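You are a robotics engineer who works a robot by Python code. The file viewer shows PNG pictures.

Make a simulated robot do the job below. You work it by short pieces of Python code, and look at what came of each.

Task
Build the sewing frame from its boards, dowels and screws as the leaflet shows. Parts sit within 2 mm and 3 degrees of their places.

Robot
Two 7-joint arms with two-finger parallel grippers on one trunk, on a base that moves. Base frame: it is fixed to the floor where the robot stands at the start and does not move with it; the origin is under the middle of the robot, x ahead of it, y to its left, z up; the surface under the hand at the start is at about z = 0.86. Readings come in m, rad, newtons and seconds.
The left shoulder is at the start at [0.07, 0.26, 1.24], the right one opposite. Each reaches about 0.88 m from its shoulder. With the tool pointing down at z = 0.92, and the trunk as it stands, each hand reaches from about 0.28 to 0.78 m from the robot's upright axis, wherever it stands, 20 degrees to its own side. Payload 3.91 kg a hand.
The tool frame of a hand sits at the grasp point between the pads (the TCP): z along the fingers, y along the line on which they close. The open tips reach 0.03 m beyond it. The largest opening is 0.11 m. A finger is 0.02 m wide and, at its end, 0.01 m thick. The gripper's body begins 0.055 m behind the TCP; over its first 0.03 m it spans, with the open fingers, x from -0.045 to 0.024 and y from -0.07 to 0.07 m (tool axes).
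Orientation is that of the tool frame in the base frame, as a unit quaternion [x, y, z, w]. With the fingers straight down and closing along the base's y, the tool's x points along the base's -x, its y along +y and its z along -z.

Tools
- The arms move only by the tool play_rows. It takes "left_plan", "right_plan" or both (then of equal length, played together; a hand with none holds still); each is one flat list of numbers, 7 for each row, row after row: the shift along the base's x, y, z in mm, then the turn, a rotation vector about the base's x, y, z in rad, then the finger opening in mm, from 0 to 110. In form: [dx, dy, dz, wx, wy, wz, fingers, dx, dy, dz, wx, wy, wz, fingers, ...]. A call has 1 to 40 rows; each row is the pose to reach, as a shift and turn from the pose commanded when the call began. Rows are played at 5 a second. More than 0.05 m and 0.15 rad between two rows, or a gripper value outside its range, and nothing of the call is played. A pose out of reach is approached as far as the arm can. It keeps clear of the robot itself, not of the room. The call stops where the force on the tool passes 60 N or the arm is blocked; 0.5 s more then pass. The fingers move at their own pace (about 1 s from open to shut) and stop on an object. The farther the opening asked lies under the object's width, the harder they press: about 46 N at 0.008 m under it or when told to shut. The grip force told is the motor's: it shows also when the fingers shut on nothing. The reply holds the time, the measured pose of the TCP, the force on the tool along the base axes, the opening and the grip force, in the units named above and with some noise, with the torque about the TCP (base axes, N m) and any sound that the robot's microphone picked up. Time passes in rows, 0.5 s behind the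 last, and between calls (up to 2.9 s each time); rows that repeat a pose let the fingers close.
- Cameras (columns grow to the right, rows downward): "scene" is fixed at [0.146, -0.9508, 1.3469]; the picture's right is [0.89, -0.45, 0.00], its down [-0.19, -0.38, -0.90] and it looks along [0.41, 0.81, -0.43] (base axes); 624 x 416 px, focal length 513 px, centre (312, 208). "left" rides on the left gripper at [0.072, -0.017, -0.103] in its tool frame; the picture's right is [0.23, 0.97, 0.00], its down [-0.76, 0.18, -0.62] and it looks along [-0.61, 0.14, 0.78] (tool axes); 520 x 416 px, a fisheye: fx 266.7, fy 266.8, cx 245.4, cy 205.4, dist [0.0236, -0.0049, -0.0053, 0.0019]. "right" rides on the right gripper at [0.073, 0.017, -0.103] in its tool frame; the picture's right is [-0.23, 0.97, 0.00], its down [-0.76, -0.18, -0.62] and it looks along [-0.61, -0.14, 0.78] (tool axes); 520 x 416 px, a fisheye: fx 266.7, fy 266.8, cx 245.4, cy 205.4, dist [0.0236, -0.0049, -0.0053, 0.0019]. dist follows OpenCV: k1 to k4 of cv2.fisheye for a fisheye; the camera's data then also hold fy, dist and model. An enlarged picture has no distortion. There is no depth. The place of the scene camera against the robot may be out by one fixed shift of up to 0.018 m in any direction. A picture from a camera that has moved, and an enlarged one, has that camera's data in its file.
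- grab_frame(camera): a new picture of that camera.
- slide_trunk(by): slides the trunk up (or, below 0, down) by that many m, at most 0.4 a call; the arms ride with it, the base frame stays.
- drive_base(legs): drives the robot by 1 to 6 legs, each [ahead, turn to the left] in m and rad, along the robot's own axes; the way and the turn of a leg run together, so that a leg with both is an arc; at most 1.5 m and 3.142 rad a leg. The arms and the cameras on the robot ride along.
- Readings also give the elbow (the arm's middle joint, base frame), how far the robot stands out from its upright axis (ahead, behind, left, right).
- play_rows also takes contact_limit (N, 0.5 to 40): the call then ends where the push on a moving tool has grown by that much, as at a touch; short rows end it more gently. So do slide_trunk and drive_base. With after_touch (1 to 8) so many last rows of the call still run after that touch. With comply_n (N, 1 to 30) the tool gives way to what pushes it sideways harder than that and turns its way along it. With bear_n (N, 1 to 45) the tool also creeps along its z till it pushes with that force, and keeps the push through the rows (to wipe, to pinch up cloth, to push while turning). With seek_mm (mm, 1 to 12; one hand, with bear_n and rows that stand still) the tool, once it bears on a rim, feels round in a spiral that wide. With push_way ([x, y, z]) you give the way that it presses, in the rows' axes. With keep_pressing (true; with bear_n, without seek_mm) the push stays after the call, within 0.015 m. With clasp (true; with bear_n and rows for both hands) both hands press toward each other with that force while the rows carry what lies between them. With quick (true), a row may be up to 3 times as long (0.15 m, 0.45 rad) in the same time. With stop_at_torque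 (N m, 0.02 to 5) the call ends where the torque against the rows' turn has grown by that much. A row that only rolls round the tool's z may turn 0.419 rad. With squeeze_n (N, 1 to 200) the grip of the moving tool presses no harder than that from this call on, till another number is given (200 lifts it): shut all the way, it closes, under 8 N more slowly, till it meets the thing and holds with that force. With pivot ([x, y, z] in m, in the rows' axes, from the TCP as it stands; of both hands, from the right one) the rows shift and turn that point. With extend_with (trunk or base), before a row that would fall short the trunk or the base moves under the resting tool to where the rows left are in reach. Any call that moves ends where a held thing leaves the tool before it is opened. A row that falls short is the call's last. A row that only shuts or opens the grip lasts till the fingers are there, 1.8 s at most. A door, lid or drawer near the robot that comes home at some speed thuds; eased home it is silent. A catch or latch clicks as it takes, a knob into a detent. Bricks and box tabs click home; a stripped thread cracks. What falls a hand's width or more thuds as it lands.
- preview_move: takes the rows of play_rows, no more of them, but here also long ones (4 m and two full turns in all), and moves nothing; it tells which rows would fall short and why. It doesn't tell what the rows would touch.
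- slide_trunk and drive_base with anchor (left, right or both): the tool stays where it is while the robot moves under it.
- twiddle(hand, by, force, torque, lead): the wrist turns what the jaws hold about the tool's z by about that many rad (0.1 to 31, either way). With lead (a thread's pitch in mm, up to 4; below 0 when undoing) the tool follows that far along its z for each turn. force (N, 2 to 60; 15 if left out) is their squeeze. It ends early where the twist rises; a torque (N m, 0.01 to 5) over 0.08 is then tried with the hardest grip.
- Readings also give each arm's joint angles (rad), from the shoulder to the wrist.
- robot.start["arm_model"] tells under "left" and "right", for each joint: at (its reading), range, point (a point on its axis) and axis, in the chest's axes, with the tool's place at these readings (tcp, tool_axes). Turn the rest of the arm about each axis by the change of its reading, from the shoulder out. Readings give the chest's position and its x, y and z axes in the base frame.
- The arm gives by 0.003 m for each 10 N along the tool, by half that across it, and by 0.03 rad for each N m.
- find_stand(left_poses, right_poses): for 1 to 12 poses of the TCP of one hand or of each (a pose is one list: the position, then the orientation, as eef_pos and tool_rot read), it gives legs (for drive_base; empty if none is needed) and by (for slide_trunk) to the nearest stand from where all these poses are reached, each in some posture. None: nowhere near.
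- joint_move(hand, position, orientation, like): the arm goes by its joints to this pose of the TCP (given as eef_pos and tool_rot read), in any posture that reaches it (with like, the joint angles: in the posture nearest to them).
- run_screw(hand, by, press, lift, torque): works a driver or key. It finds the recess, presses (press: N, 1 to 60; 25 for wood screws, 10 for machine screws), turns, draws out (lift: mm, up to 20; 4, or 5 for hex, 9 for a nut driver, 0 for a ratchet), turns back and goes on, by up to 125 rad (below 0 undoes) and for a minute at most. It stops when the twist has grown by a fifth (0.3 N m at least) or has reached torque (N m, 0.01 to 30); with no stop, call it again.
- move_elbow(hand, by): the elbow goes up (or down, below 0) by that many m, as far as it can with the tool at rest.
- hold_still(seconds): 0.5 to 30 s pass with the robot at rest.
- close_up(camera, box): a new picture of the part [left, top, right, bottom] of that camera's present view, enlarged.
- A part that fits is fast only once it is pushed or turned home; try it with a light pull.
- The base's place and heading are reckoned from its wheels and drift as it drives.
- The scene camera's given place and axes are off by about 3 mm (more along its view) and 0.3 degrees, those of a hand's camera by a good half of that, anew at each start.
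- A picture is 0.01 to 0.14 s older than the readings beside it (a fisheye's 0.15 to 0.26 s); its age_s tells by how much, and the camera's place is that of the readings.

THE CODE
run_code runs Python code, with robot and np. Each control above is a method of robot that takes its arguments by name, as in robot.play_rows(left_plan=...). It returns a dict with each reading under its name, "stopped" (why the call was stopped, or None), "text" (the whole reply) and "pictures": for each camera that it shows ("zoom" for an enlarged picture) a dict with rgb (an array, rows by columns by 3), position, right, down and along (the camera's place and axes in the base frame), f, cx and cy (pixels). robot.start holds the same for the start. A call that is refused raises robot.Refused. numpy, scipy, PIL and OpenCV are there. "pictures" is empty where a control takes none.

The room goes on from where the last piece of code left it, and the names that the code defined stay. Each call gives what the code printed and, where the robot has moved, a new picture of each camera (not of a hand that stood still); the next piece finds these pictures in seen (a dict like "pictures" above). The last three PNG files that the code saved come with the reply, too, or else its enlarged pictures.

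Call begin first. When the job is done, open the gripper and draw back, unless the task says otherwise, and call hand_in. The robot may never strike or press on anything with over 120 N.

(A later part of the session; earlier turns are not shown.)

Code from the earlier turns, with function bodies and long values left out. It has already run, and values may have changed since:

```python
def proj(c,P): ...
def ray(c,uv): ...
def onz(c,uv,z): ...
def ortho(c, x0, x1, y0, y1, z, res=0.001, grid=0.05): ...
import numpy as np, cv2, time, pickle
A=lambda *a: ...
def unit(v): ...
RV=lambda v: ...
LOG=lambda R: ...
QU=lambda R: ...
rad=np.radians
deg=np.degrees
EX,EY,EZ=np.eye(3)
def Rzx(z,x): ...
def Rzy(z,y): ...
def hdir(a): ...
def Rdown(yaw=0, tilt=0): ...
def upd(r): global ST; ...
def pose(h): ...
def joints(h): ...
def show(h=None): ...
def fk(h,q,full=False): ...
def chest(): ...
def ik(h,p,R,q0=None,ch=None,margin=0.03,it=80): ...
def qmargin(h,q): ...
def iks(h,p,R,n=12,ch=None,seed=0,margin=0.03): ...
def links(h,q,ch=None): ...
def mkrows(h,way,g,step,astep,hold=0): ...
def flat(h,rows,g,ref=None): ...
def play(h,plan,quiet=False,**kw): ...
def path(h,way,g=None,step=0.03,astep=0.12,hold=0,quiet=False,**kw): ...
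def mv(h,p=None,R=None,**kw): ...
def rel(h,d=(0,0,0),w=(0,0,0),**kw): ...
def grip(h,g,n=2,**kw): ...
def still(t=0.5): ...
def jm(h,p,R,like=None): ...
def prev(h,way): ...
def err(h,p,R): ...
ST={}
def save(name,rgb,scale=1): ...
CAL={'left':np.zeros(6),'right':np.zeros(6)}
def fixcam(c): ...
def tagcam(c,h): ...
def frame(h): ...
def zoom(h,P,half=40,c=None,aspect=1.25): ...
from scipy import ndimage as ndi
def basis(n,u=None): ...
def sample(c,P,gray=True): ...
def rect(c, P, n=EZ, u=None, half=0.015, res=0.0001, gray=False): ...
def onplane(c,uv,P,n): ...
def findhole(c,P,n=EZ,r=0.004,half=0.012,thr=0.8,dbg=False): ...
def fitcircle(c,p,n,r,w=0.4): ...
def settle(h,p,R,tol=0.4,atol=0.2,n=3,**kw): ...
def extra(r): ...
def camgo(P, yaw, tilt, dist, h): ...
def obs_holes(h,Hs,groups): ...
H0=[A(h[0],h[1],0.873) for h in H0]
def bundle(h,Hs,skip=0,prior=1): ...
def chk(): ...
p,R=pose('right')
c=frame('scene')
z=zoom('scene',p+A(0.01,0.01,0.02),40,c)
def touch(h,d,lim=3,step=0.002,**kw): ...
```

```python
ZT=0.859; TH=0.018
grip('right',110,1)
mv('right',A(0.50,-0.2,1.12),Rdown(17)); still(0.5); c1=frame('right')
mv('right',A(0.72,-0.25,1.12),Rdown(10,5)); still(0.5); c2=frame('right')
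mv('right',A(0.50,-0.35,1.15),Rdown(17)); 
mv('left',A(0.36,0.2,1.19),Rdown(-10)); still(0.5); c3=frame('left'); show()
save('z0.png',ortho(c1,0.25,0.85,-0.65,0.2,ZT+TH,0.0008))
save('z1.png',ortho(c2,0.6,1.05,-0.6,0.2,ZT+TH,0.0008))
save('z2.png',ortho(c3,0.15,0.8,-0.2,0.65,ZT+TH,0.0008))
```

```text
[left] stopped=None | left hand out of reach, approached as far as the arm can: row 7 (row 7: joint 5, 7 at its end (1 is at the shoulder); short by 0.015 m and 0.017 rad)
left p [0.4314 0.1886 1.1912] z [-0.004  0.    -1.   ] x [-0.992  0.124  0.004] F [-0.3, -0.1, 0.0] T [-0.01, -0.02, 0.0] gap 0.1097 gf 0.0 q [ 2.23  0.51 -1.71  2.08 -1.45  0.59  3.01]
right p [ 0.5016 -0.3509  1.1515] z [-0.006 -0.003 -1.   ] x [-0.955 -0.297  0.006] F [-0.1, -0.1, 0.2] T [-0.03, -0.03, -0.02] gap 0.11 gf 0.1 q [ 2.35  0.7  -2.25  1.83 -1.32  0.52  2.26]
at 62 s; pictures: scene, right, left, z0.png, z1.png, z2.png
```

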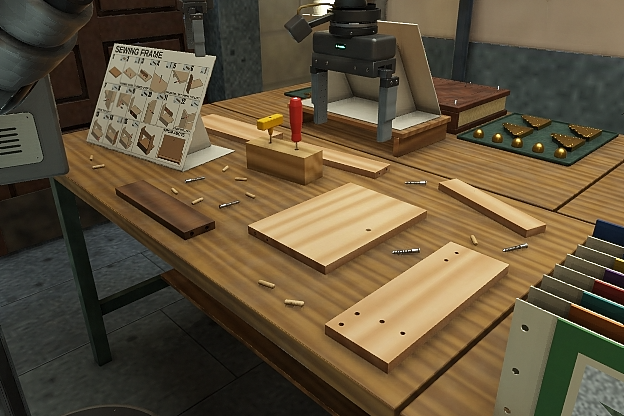

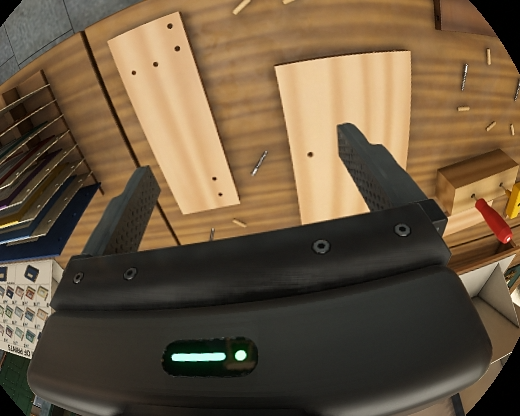

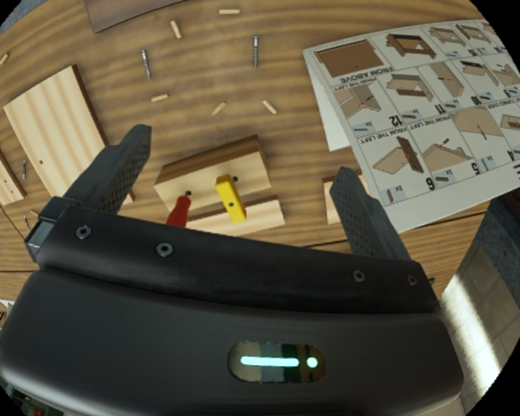

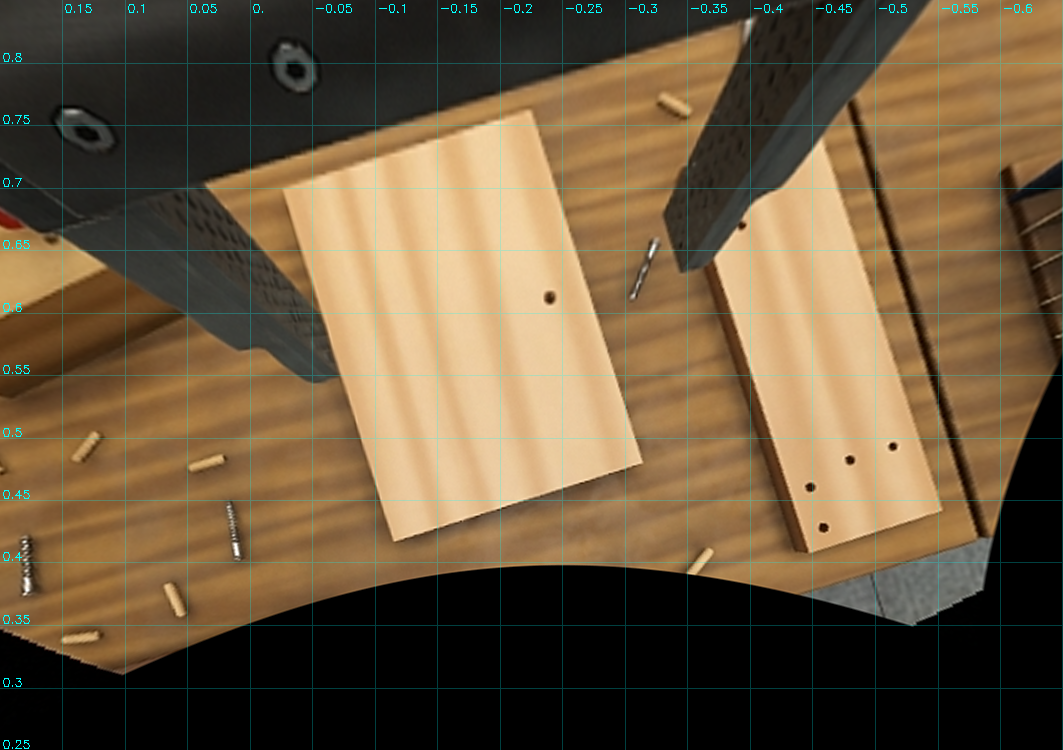

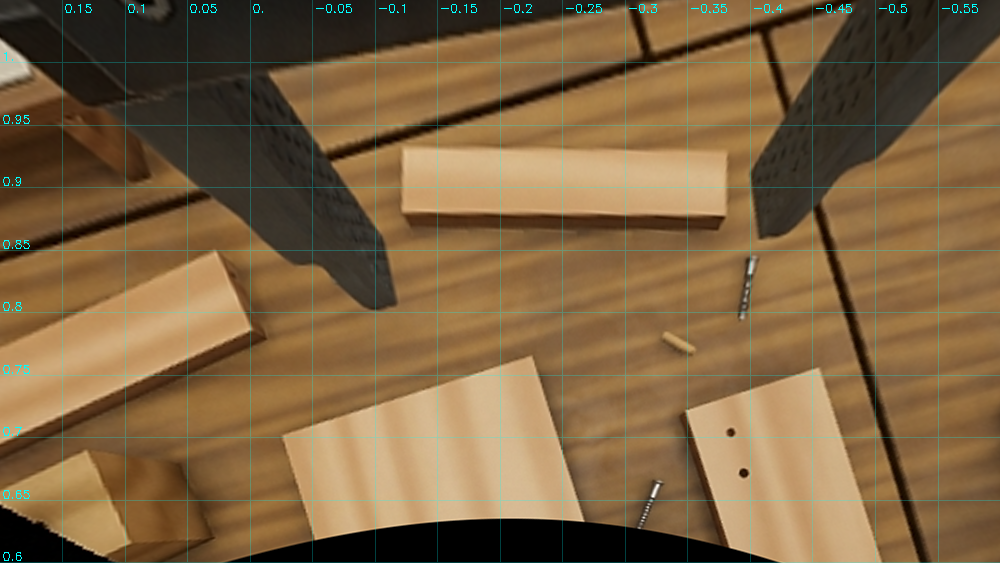

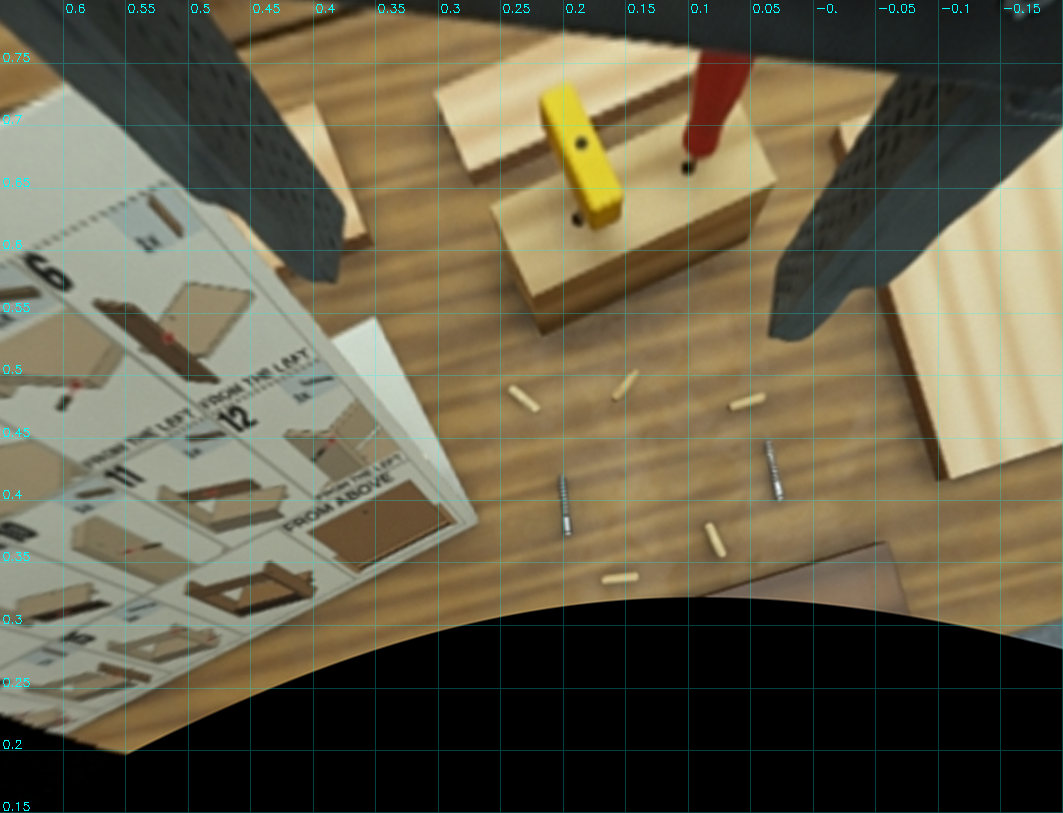

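```python
lib=r'''
TA=17.3; ZT=0.859; TH=0.018
def FD(a=0): return hdir(TA+a)
def W(w,l,z=None): 
    return FD()*w+FD(90)*l+EZ*(ZT if z is None else z)
def toW(p): p=A(p); return np.stack([p@FD(),p@FD(90),p[...,2]],-1)
def chat(w,l,head=0,z=1.24): return W(w,l,z),RV(EZ*rad(TA+head))
def best(h,p,R,ch=None,n=10,margin=0.03):
    s=iks(h,p,R,n,ch,margin=margin)
    if not s: return None
    return max(s,key=lambda q:qmargin(h,q))
def Rfw(yaw,roll=0,pitch=0):
    # fingers level along table heading yaw (pitch>0: down); roll 0: camera up, +90: camera to the left
    z=FD(yaw)*np.cos(rad(pitch))-EZ*np.sin(rad(pitch))
    return RV(-z*rad(roll))@Rzx(z,EZ if abs(pitch)<89 else FD(yaw))
'''
open('lib4.py','w').write(lib); exec(lib)
t0=time.time()
for bw in (-0.12,-0.2,-0.28):
  for bl in (-0.15,-0.28):
    for cz in (1.24,1.43):
        ch=chat(bw,bl,0,cz); out=[]
        for (p,R) in [(W(0.197,-0.40,0.868),Rfw(0,90)),(W(0.197,-0.40,0.868),Rfw(0,-90)),(W(0.3,-0.40,1.06),Rfw(0,0)),(W(0.3,-0.40,1.007),Rfw(0,180))]:
            q=best('right',p,R,ch,6); out.append(None if q is None else (round(qmargin('right',q),2),round(q[6],1)))
        for (p,R) in [(W(0.333,-0.40,1.06),Rdown(TA-150)),(W(0.3,-0.35,1.3),Rdown(TA-150)),(W(0.333,-0.45,0.91),Rdown(TA-60,40))]:
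            q=best('left',p,R,ch,6); out.append(None if q is None else (round(qmargin('left',q),2),round(q[6],1)))
        print(bw,bl,cz,[None if o is None else (float(o[0]),float(o[1])) for o in out])
print(time.time()-t0)
z=zoom('left',(0.40,0.2,0.863),25); save('z0.png',z['rgb'],1.5)
z=zoom('left',(0.62,0.14,0.95),60); save('z1.png',z['rgb'],1.5)
r=robot.close_up(camera='scene',box=[210,195,246,215]); save('z2.png',r['pictures']['zoom']['rgb'])
```

```text
-0.12 -0.15 1.24 [(0.24, 1.7), (0.34, -1.5), None, None, None, None, (0.03, 1.6)]
-0.12 -0.15 1.43 [(0.37, 2.2), (0.51, -1.0), (0.03, -3.0), (0.22, 0.4), None, None, None]
-0.12 -0.28 1.24 [(0.32, 1.4), (0.44, -1.8), None, (0.11, -0.6), (0.08, 0.6), (0.19, 0.6), (0.36, 1.7)]
-0.12 -0.28 1.43 [(0.39, 2.0), (0.43, -1.2), (0.03, 3.0), (0.24, 0.1), (0.06, 0.5), (0.23, 0.9), (0.34, 1.4)]
-0.2 -0.15 1.24 [(0.33, 1.7), (0.42, -1.4), (0.05, 3.0), (0.18, -0.0), None, None, None]
-0.2 -0.15 1.43 [(0.45, 2.2), (0.62, -1.1), (0.13, -2.9), (0.33, 0.5), None, None, None]
-0.2 -0.28 1.24 [(0.38, 1.5), (0.52, -1.7), (0.17, 2.4), (0.29, -0.5), None, (0.03, 0.3), (0.35, 1.5)]
-0.2 -0.28 1.43 [(0.44, 2.0), (0.41, -1.2), (0.03, 3.0), (0.31, 0.2), None, (0.17, 0.6), (0.25, 1.4)]
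-0.28 -0.15 1.24 [(0.43, 1.8), (0.55, -1.4), (0.18, 0.1), (0.41, 0.2), None, None, None]
-0.28 -0.15 1.43 [(0.54, 2.2), (0.62, -1.1), (0.27, -2.7), (0.46, 0.6), None, None, None]
-0.28 -0.28 1.24 [(0.44, 1.6), (0.57, -1.6), (0.29, 2.7), (0.48, -0.2), None, None, (0.3, 1.5)]
-0.28 -0.28 1.43 [(0.39, 2.1), (0.36, -1.2), (0.05, 3.0), (0.41, 0.4), None, (0.03, 0.4), None]
27.216604709625244
at 62 s; pictures: z0.png, z1.png, z2.png
```

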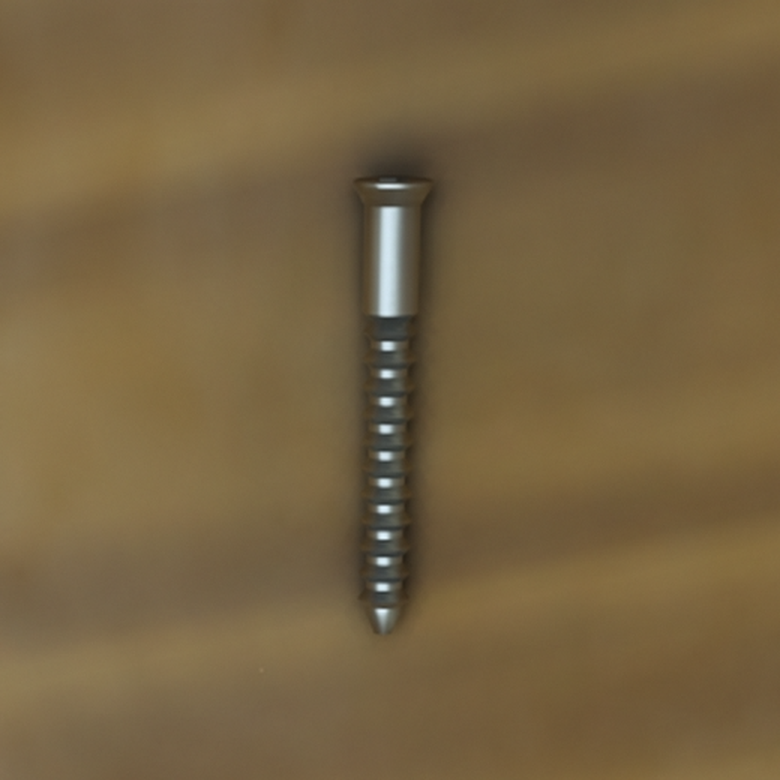

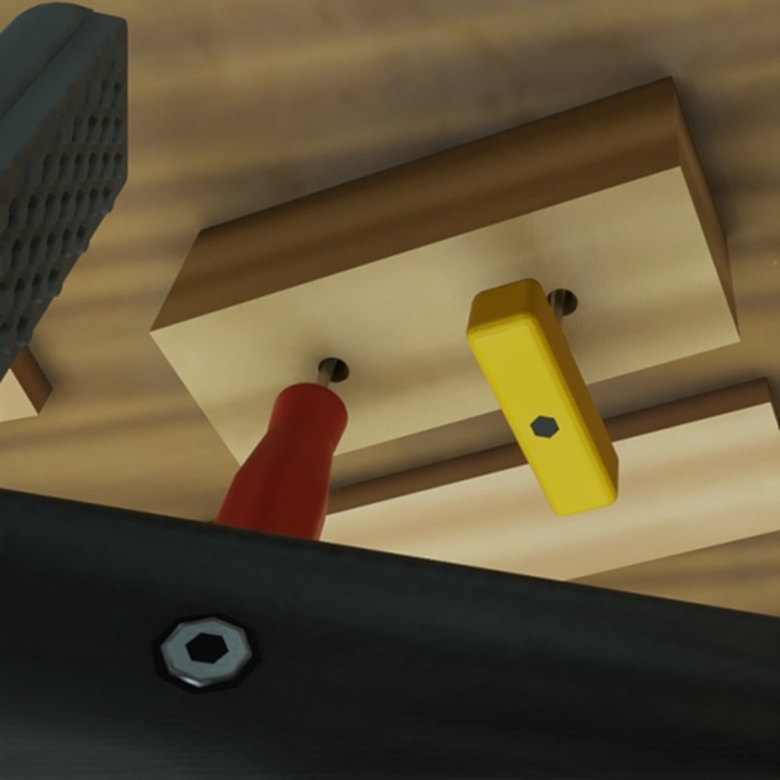

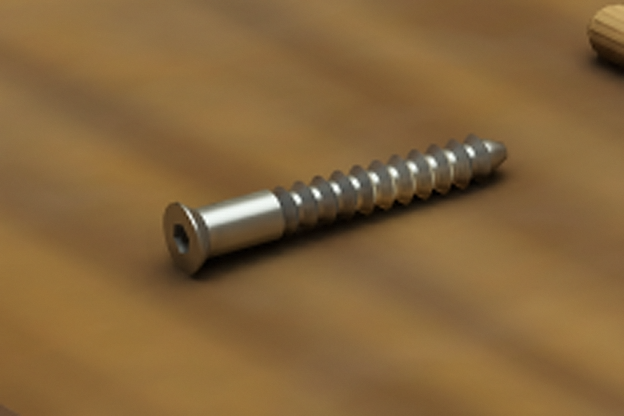

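```python
c=frame('left')
for i,b in enumerate([[305,20,420,125],[400,15,520,115],[340,95,520,230]]):
    r=robot.close_up(camera='left',box=b); save(f'z{i}.png',r['pictures']['zoom']['rgb'][::-1,::-1],2)
```

```text
at 62 s; pictures: z0.png, z1.png, z2.png
```

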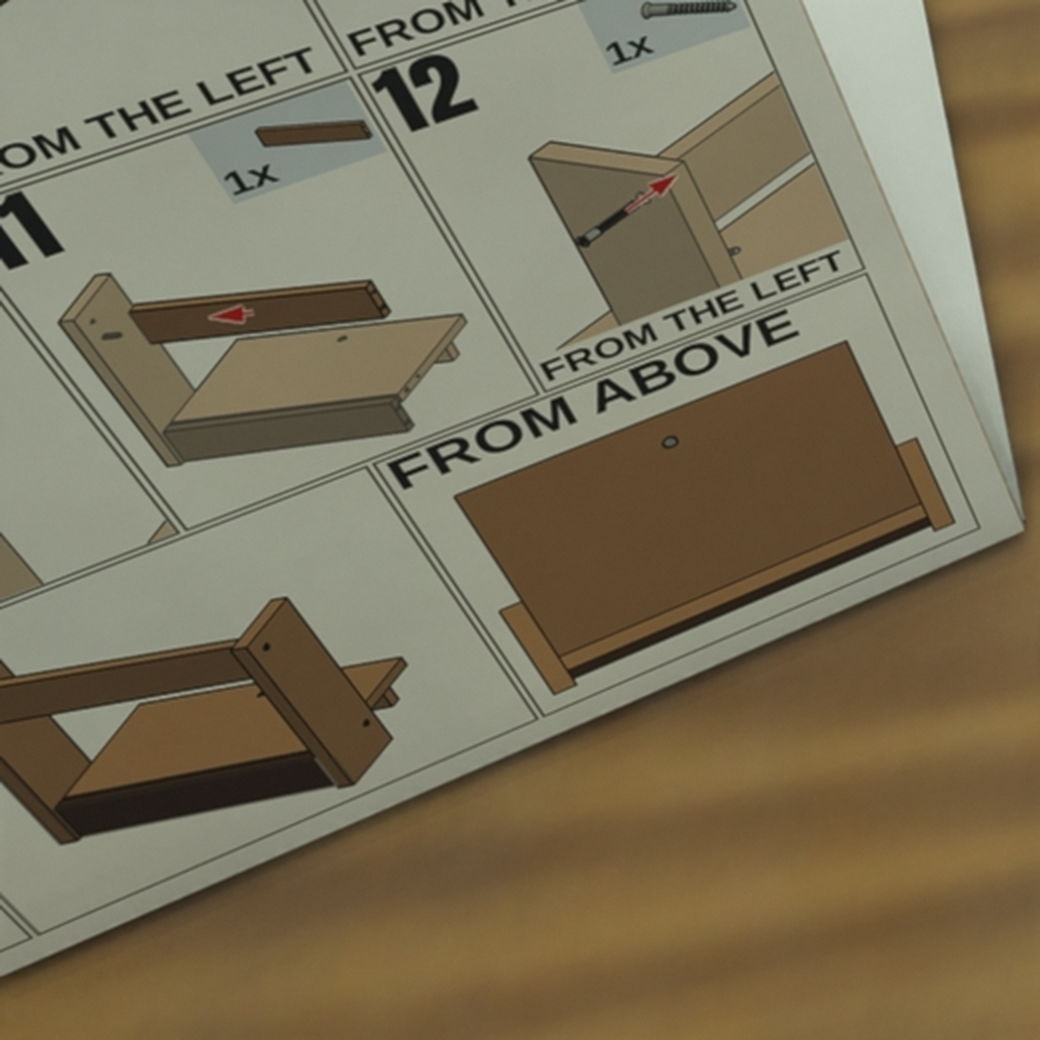

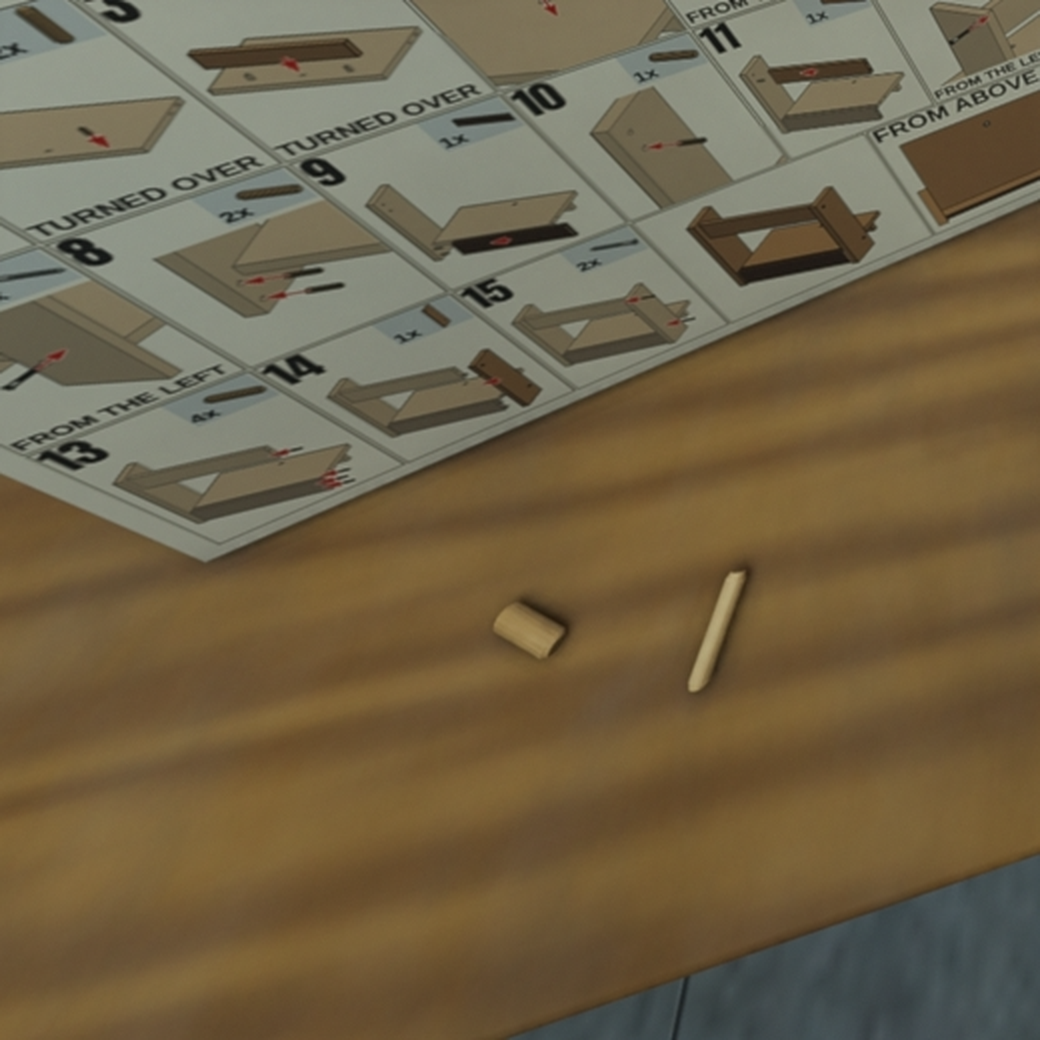

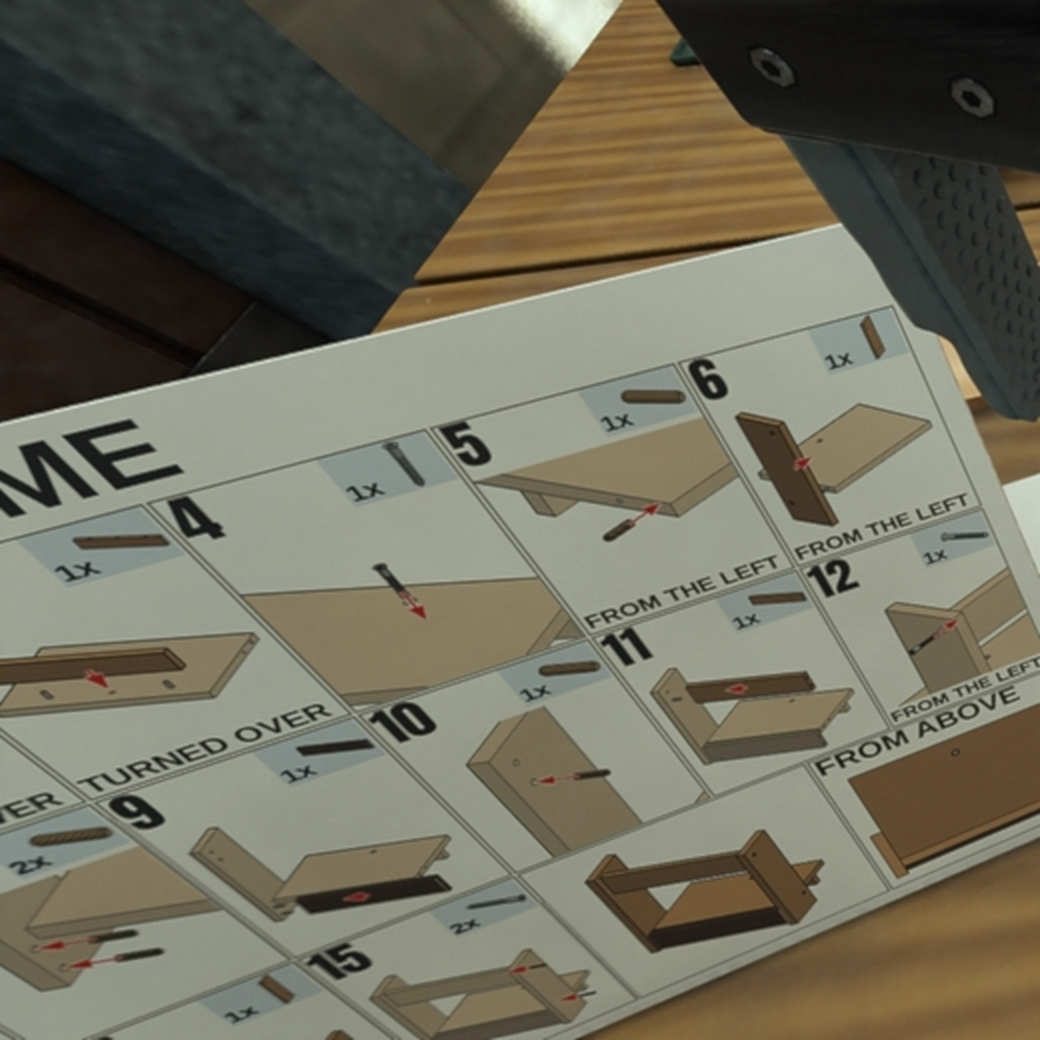

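```python
lib=r'''
def lying(c,P,kind,zc=None,half=0.045,res=0.00025,draw=None):
    """finds a lying dowel or screw; returns centre and direction (screw: head to tip)"""
    P=A(P).copy(); P[2]=ZT+0.004 if zc is None else zc
    im,G=rect(c,P,EZ,FD(),half,res); bad=np.isnan(im[...,0]); im0=np.nan_to_num(im)
    med=np.nanmedian(im.reshape(-1,3),0); im1=np.where(bad[...,None],med,im0).astype(np.float32)
    g=im1.mean(-1); L=0.030 if kind=='d' else 0.050; Wd=0.008 if kind=='d' else 0.0065
    if kind=='d': F=np.log(g+5)
    else: F=np.clip(im1[...,2]/(im1[...,0]+8),0,1)
    F=F.astype(np.float32); n=int((L+0.012)/res)|1; yy,xx=(np.mgrid[:n,:n]-n//2)*res
    def kern(a):
        s=-yy*np.cos(a)-xx*np.sin(a); t=yy*np.sin(a)-xx*np.cos(a)
        sg=lambda x:np.clip(x/res+0.5,0,1)
        i=sg(L/2-abs(s))*sg(Wd/2-abs(t)); o=sg(L/2+0.003-abs(s))*sg(Wd/2+0.003-abs(t))-i
        return (i/i.sum()-o/o.sum()).astype(np.float32)
    dd=np.linalg.norm(G-P,axis=-1); bs=None
    def tr(angs):
        nonlocal bs
        for a in angs:
            r=cv2.filter2D(F,-1,kern(rad(a)),borderType=cv2.BORDER_REPLICATE); r[dd>half*0.55]=-9
            k=np.unravel_index(r.argmax(),r.shape)
            if bs is None or r[k]>bs[0]: bs=(r[k],a,k)
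    tr(np.arange(0,180,6)); tr(bs[1]+np.arange(-5,5.1,0.5))
    p=G[bs[2]]; a=bs[1]; d=FD(a)
    if kind=='s':
        ss=np.linspace(0.011,0.021,40)[:,None]
        v=[np.nanstd(np.diff(ndi.gaussian_filter1d(np.nan_to_num(sample(c,p+k*ss*d)),1))) for k in(1,-1)]
        if v[0]<v[1]: d=-d; a+=180
    out=np.ascontiguousarray(im0.astype(np.uint8)); e=np.cross(EZ,d)
    px=lambda X:(int(round((half-(X-P)@FD(90))/res)),int(round((half-(X-P)@FD())/res)))
    cv2.polylines(out,[np.array([px(p+d*L/2*i+e*Wd/2*j) for i,j in[(1,1),(1,-1),(-1,-1),(-1,1)]])],True,(0,255,0),1)
    cv2.circle(out,px(p+d*L/2),4,(255,0,0),1)
    return dict(p=p,a=(a+180)%360-180,d=d,score=float(bs[0]),im=out,kind=kind)
def zoomm(h,P,size,c=None):
    if c is None: c=frame(h)
    dist=np.linalg.norm(A(P)-c['position'])
    return zoom(h,P,float(np.clip(c['f']*size/dist,20,200)),c,1.0)
def tile(ims,n=4):
    H=max(i.shape[0] for i in ims);Wd=max(i.shape[1] for i in ims); n=min(n,len(ims)); m=(len(ims)+n-1)//n
    o=np.zeros((H*m,Wd*n,3),np.uint8)
    for k,i in enumerate(ims): o[(k//n)*H:(k//n)*H+i.shape[0],(k%n)*Wd:(k%n)*Wd+i.shape[1]]=np.nan_to_num(i)
    return o
def nopic(): save('z0.png',np.zeros((4,4,3)))
'''
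open('lib5.py','w').write(lib); exec(lib)
CAL['right'][:]=0
HW={}
ims=[]
cl=frame('left'); cr=frame('right')
for name,h,c,uv in [('d4','left',cl,(160,98)),('d5','left',cl,(219,108)),('d6','left',cl,(269,107)),('d7','left',cl,(176,30)),('d8','left',cl,(230,12)),('s2','left',cl,(146,65)),('s5','left',cl,(256,51)),('s1','right',cr,(260,163)),('d3','right',cr,(240,223))]:
    P=onz(c,A(uv),ZT+0.004); z=zoomm(h,P,0.045,c); o=lying(z,P,name[0]); HW[name]=o
    print(name,toW(o['p']),o['a'],round(o['score'],2)); ims.append(o['im'][60:-60,60:-60])
save('z0.png',tile(ims,5))
```

```text
d4 [ 0.4764 -0.0972  0.863 ] 90.5 0.51
d5 [ 0.5199 -0.0049  0.863 ] 123.0 0.35
d6 [0.5337 0.0789 0.863 ] 33.0 0.54
d7 [ 0.3749 -0.0379  0.863 ] 8.5 0.66
d8 [0.3681 0.047  0.863 ] 80.0 0.42
s2 [ 0.4165 -0.1019  0.863 ] -6 0.26
s5 [0.44   0.0722 0.863 ] -12.5 0.21
s1 [ 0.5236 -0.4966  0.863 ] 140.0 0.19
d3 [ 0.6466 -0.5613  0.863 ] 42.5 0.62
at 62 s; pictures: z0.png
```

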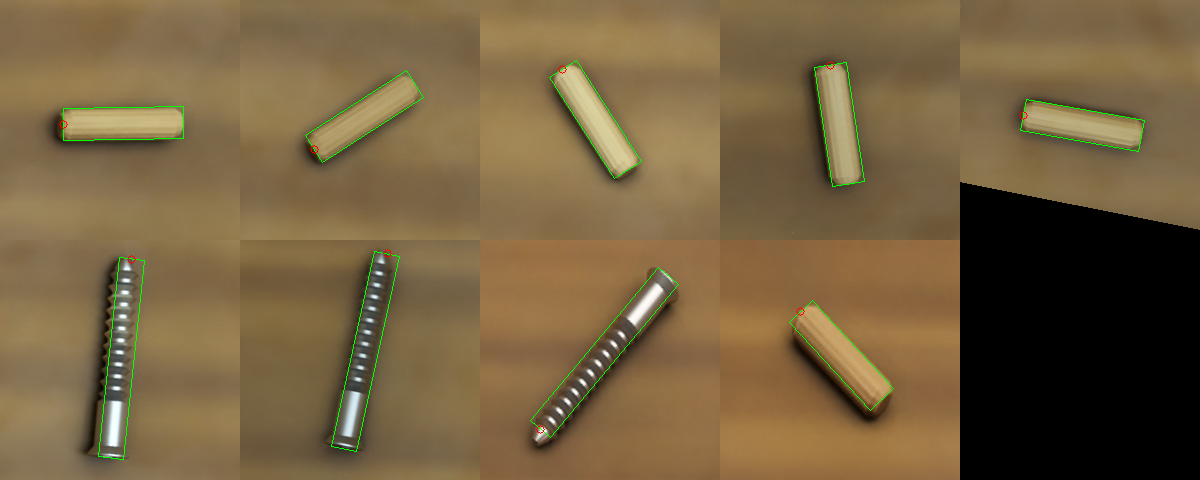

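```python
lib=r'''
TIP=0.0308   # TCP above a surface at which the tips touch it
def touch(h,d,lim=3,step=0.002,**kw):
    p,R=pose(h)
    return mv(h,p+A(d),R,step=step,contact_limit=lim,quiet=True,**kw)
def yawof(h):
    R=pose(h)[1]; return deg(np.arctan2(-R[1,0],-R[0,0]))
def yawpath(h,p,yaw,tilt=0,**kw):
    """move with the tool down, turning the way that joint 7 allows"""
    p0,R0=pose(h); y0=yawof(h); d=(yaw-y0+180)%360-180; q7=joints(h)[6]; sg=-1 if h=='right' else 1
    if abs(q7+sg*rad(d))>3.1: d-=360*np.sign(d)
    n=max(1,int(abs(d)//60)+1)
    way=[(p0+(A(p)-p0)*i/n,Rdown(y0+d*i/n,tilt)) for i in range(1,n+1)]
    return path(h,way,**kw)
def q7for(h,p,R):
    q0=joints(h).copy(); out=[]
    for s in(-2,0,2):
        q0[6]=s; q,e=ik(h,p,R,q0)
        if e<1e-3: out.append(q)
    return out
def refind(h,name,P=None,size=0.035):
    o=HW.get(name); P=o['p'] if P is None else P
    z=zoomm(h,P,size); o=lying(z,P,name[0]); HW[name]=o
    print(name,toW(o['p']),o['a'],round(o['score'],2)); return o
'''
open('lib6.py','w').write(lib); exec(lib)
yawpath('right',A(0.40,-0.34,1.0),60,g=30); still(0.5); show('right')
o1=refind('right','d1',A(0.38,-0.30,0.863),0.045); o2=refind('right','d2',A(0.40,-0.365,0.863),0.045)
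save('z0.png',tile([o1['im'],o2['im']]))
```

```text
right p [ 0.3972 -0.3417  0.998 ] z [-0.002  0.003 -1.   ] x [-0.504 -0.864 -0.002] F [-0.1, -0.1, 0.8] T [0.01, 0.01, -0.01] gap 0.03 gf 0.0 q [ 2.07  0.9  -2.21  2.31 -1.2   0.07  1.85]
d1 [ 0.2761 -0.3994  0.863 ] 105.5 0.55
d2 [ 0.2736 -0.4692  0.863 ] 122.5 0.56
at 64 s; pictures: scene, right, z0.png
```

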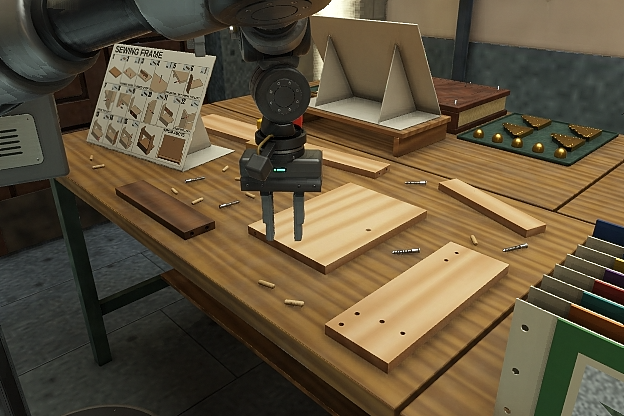

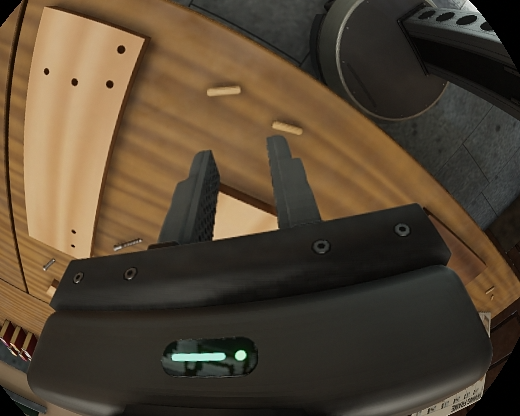

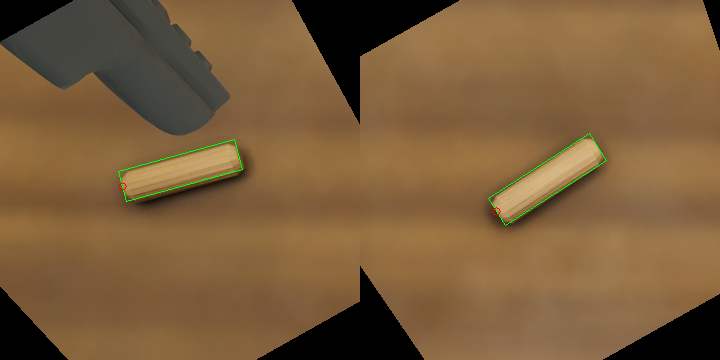

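```python
lib=r'''
def pickv(h,name,yaw=None,g=28,off=0.0,flip=False):
    o=HW[name]; a=TA+o['a']+(180 if flip else 0)
    yawpath(h,o['p']+EZ*0.065,a,g=g); still(0.5)
    o=refind(h,name); a2=TA+o['a']; a2=a+((a2-a+90)%180-90)
    R=Rdown(a2); p=o['p']+o['d']*off; p[2]=ZT+TIP+0.006
    mv(h,p,R,hold=1); settle(h,p,R,0.7,1,1)
    r=touch(h,(0,0,-0.012)); print('touch z',pose(h)[0][2],r['stopped'] is not None)
    rel(h,(0,0,0.001)); grip(h,0,2); print('gap',ST[h+'_finger_gap'],ST[h+'_grasp_force'])
    rel(h,(0,0,0.05),step=0.015); print('gap',ST[h+'_finger_gap'])
    return o
def placev(h,P,yaw,g=22,zup=0.97):
    p=pose(h)[0]
    if p[2]<zup-0.005: mv(h,A(p[0],p[1],zup))
    yawpath(h,A(P[0],P[1],zup),yaw); R=Rdown(yaw); p=A(P[0],P[1],ZT+TIP+0.007)
    mv(h,p,R,hold=1); r=touch(h,(0,0,-0.012),2); print('touch z',pose(h)[0][2],r['stopped'] is not None)
    rel(h,(0,0,0.0004)); grip(h,g,2); rel(h,(0,0,0.05),step=0.015); still(0.5)
'''
open('lib7.py','w').write(lib); exec(lib)
o=pickv('right','d1'); show('right')
p,R=pose('right'); z=zoom('right',p+R[:,2]*0.026,30); save('z0.png',z['rgb'])
```

```text
d1 [ 0.2781 -0.3964  0.863 ] 105.0 0.46
touch z 0.8895 True
gap 0.0063 46.0
gap 0.0063
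right p [ 0.3844 -0.2953  0.94  ] z [ 0.001 -0.003 -1.   ] x [ 0.539 -0.842  0.003] F [0.2, 0.3, -0.1] T [-0.02, -0.03, 0.0] gap 0.0063 gf 46.1 q [ 1.82  0.78 -2.11  2.33 -1.18 -0.12  0.9 ]
at 73 s; pictures: scene, right, z0.png
```

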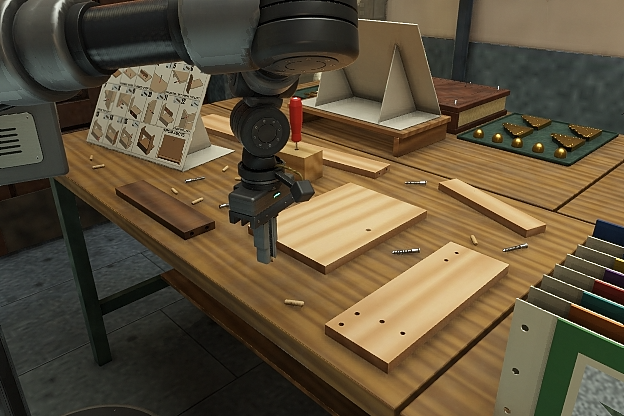

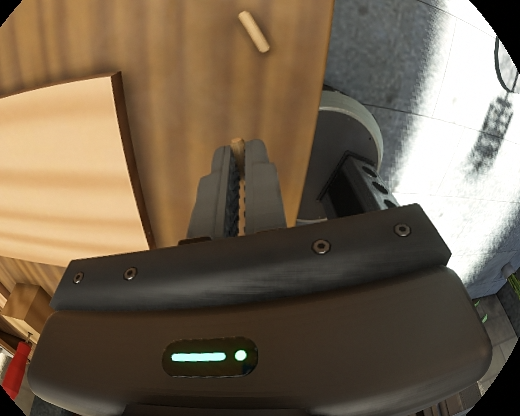

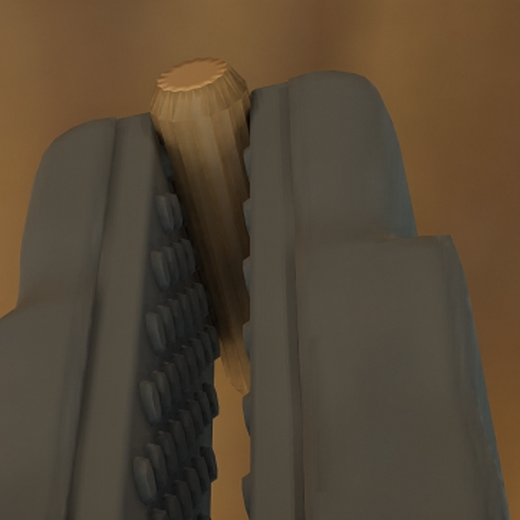

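```python
placev('right',W(0.44,-0.055),TA+180); a=refind('right','d1',W(0.44,-0.055,0.863))
mv('right',pose('right')[0]+EZ*0.04)
o=pickv('right','d2'); placev('right',W(0.445,-0.012),TA+180); b=refind('right','d2',W(0.445,-0.012,0.863))
mv('right',pose('right')[0]+EZ*0.04); show('right')
save('z0.png',tile([a['im'],b['im']]))
```

```text
[right] stopped=None | right hand out of reach, approached as far as the arm can: row 14 (row 14: the arm would meet the other arm; short by 0.004 m and 0.017 rad)
  [right] stopped=None | right hand out of reach, approached as far as the arm can: row 1 (row 1: the arm would meet the other arm; short by 0.016 m and 0.0 rad)
touch z 0.9499 False
  [right] stopped=None | right hand out of reach, approached as far as the arm can: row 4 (row 4: the arm would meet the other arm; short by 0.006 m and 0.0 rad)
d1 [ 0.4372 -0.0568  0.863 ] -1.0 0.53
  [right] stopped=None | right hand out of reach, approached as far as the arm can: row 1 (row 1: the arm would meet the other arm; short by 0.02 m and 0.0 rad)
d2 [ 0.2756 -0.4659  0.863 ] 123.0 0.56
touch z 0.8894 True
gap 0.0059 45.6
gap 0.0059
  [right] stopped=None | right hand out of reach, approached as far as the arm can: row 16 (row 16: the arm would meet the other arm; short by 0.022 m and 0.052 rad)
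  [right] stopped=None | right hand out of reach, approached as far as the arm can: row 1 (row 1: the arm would meet the other arm; short by 0.031 m and 0.035 rad)
touch z 0.959 False
d2 [0.4633 0.0005 0.863 ] 86.5 0.08
right p [0.4259 0.0722 1.0496] z [-0.004  0.004 -1.   ] x [ 0.981  0.193 -0.004] F [-0.2, -0.3, 0.4] T [-0.01, 0.01, -0.01] gap 0.022 gf 0.0 q [ 1.97 -0.19 -1.83  1.68 -1.2   0.36  0.12]
at 103 s; pictures: scene, right, z0.png
```

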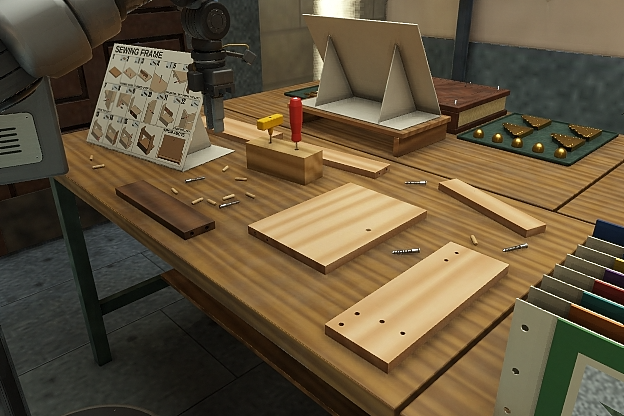

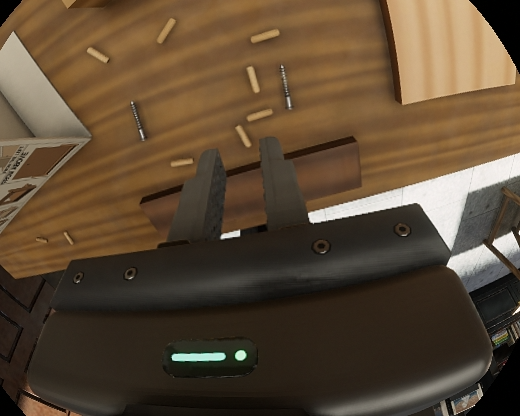

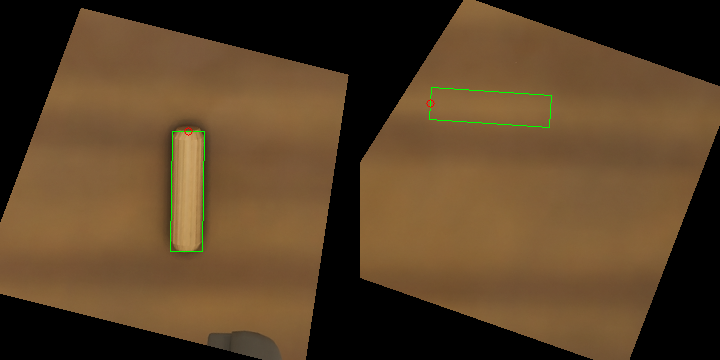

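```python
lib=r'''
class Short(Exception): pass
def play(h,plan,quiet=False,lax=False,**kw):
    r=upd(robot.play_rows(**{h+'_plan':plan},**kw))
    e=extra(r)
    touchy=any(k in kw for k in('contact_limit','stop_at_torque','seek_mm'))
    bad=('out of reach' in e) or (r['stopped'] and not touchy) or ('left the' in e)
    if (r['stopped'] or e) and (not quiet or bad or 'sound' in e): print('  [%s] %s'%(h,e or r['stopped']))
    if bad and not lax: raise Short(e)
    return r
def jm(h,p,R,like=None):
    kw={} if like is None else {'like':[float(x) for x in like]}
    r=upd(robot.joint_move(hand=h,position=[float(x) for x in p],orientation=[float(x) for x in QU(R)],**kw))
    e=extra(r)
    if r['stopped'] or e: print('  [jm %s] %s'%(h,e or r['stopped']))
    if r['stopped']: raise Short(e)
    return r
def musttouch(h,d,lim=3,**kw):
    r=touch(h,d,lim,**kw)
    if r['stopped'] is None: raise Short('no touch')
    return r
def placev(h,P,yaw,g=22,zup=0.97):
    p=pose(h)[0]
    if p[2]<zup-0.005: mv(h,A(p[0],p[1],zup))
    yawpath(h,A(P[0],P[1],zup),yaw); R=Rdown(yaw); p=A(P[0],P[1],ZT+TIP+0.007)
    mv(h,p,R,hold=1); r=musttouch(h,(0,0,-0.012),2); print('touch z',pose(h)[0][2])
    assert pose(h)[0][2]<ZT+TIP+0.003
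    rel(h,(0,0,0.0004)); grip(h,g,2); rel(h,(0,0,0.05),step=0.015); still(0.5)
'''
open('lib8.py','w').write(lib); exec(lib)
c=frame('right'); o=refind('right','d2',onz(c,A(260,115),0.863)); a=refind('right','d1'); b=refind('right','d7')
mv('right',A(0.5,-0.15,1.05))
show('left')
print(prev('left',[(A(0.40,0.45,1.25),Rdown(-20,20))]))
save('z0.png',tile([o['im'],a['im'],b['im']]))
```

```text
d2 [ 0.3981 -0.0636  0.863 ] 91.0 0.58
d1 [ 0.439 -0.07   0.863] -2.5 0.58
d7 [ 0.3784 -0.0377  0.863 ] 8.5 0.66
left p [0.4309 0.1888 1.1917] z [-0.004  0.    -1.   ] x [-0.992  0.124  0.004] F [-0.2, -0.2, -0.6] T [0.01, -0.03, 0.04] gap 0.1097 gf 0.0 q [ 2.22  0.51 -1.71  2.08 -1.45  0.59  3.01]
left hand would fall short: row 1 (row 1: joint 1, 5 at its end (1 is at the shoulder); short by 0.008 m and 0.017 rad; another posture of the arm reaches the last pose; with extend_with the robot looks for a place from which the rows are in reach)
at 106 s; pictures: scene, right, z0.png
```

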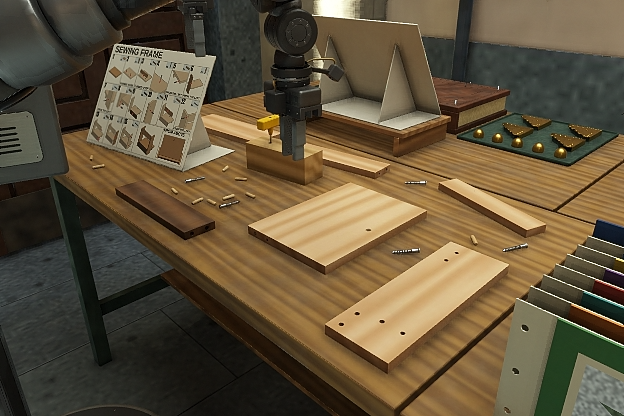

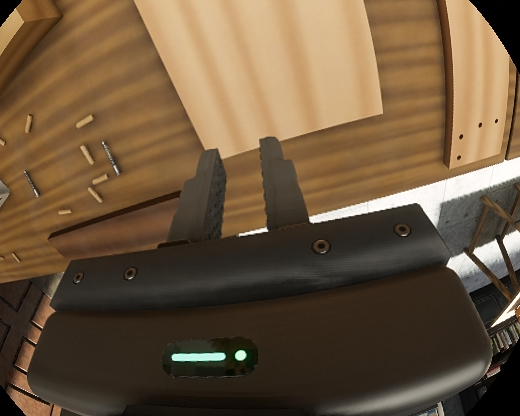

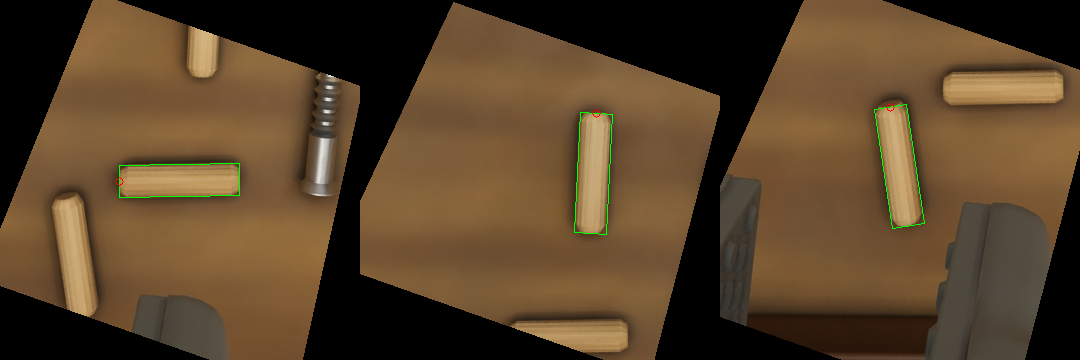

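```python
path('left',[(A(0.56,0.25,1.20),Rdown(-12)),(A(0.58,0.52,1.20),Rdown(-5))]); still(0.5); show('left')
c=frame('left')
def orthoW(c,w0,w1,l0,l1,z,res=0.001,grid=0.05):
    im,G=rect(c,W((w0+w1)/2,(l0+l1)/2,z),EZ,FD(),((w1-w0)/2,(l1-l0)/2),res)
    im=np.ascontiguousarray(np.nan_to_num(im).astype(np.uint8)); ov=im.copy()
    ws=np.arange(np.ceil(w0/grid)*grid,w1,grid); ls=np.arange(np.ceil(l0/grid)*grid,l1,grid)
    for x in ws: r=int(round((w1-x)/res)); cv2.line(ov,(0,r),(im.shape[1],r),(0,255,255),1)
    for y in ls: q=int(round((l1-y)/res)); cv2.line(ov,(q,0),(q,im.shape[0]),(0,255,255),1)
    im=cv2.addWeighted(im,0.8,ov,0.2,0)
    for x in ws: cv2.putText(im,f'{x:.2f}',(2,int(round((w1-x)/res))-2),0,0.4,(0,255,255),1)
    for y in ls: cv2.putText(im,f'{y:.2f}',(int(round((l1-y)/res))+2,12),0,0.4,(0,255,255),1)
    return im
save('z0.png',orthoW(c,0.5,1.0,-0.1,0.8,ZT+TH,0.001))
```

```text
[left] left hand out of reach, approached as far as the arm can: row 15 (row 15: joint 3, 5 at its end (1 is at the shoulder); short by 0.01 m and 0.017 rad)
Traceback (most recent call last):
  File "code22", line 1, in <module>
    path('left',[(A(0.56,0.25,1.20),Rdown(-12)),(A(0.58,0.52,1.20),Rdown(-5))]); still(0.5); show('left')
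    ~~~~^^^^^^^^^^^^^^^^^^^^^^^^^^^^^^^^^^^^^^^^^^^^^^^^^^^^^^^^^^^^^^^^^^^^^^^
Short: left hand out of reach, approached as far as the arm can: row 15 (row 15: joint 3, 5 at its end (1 is at the shoulder); short by 0.01 m and 0.017 rad)
at 109 s; pictures: scene, left
```

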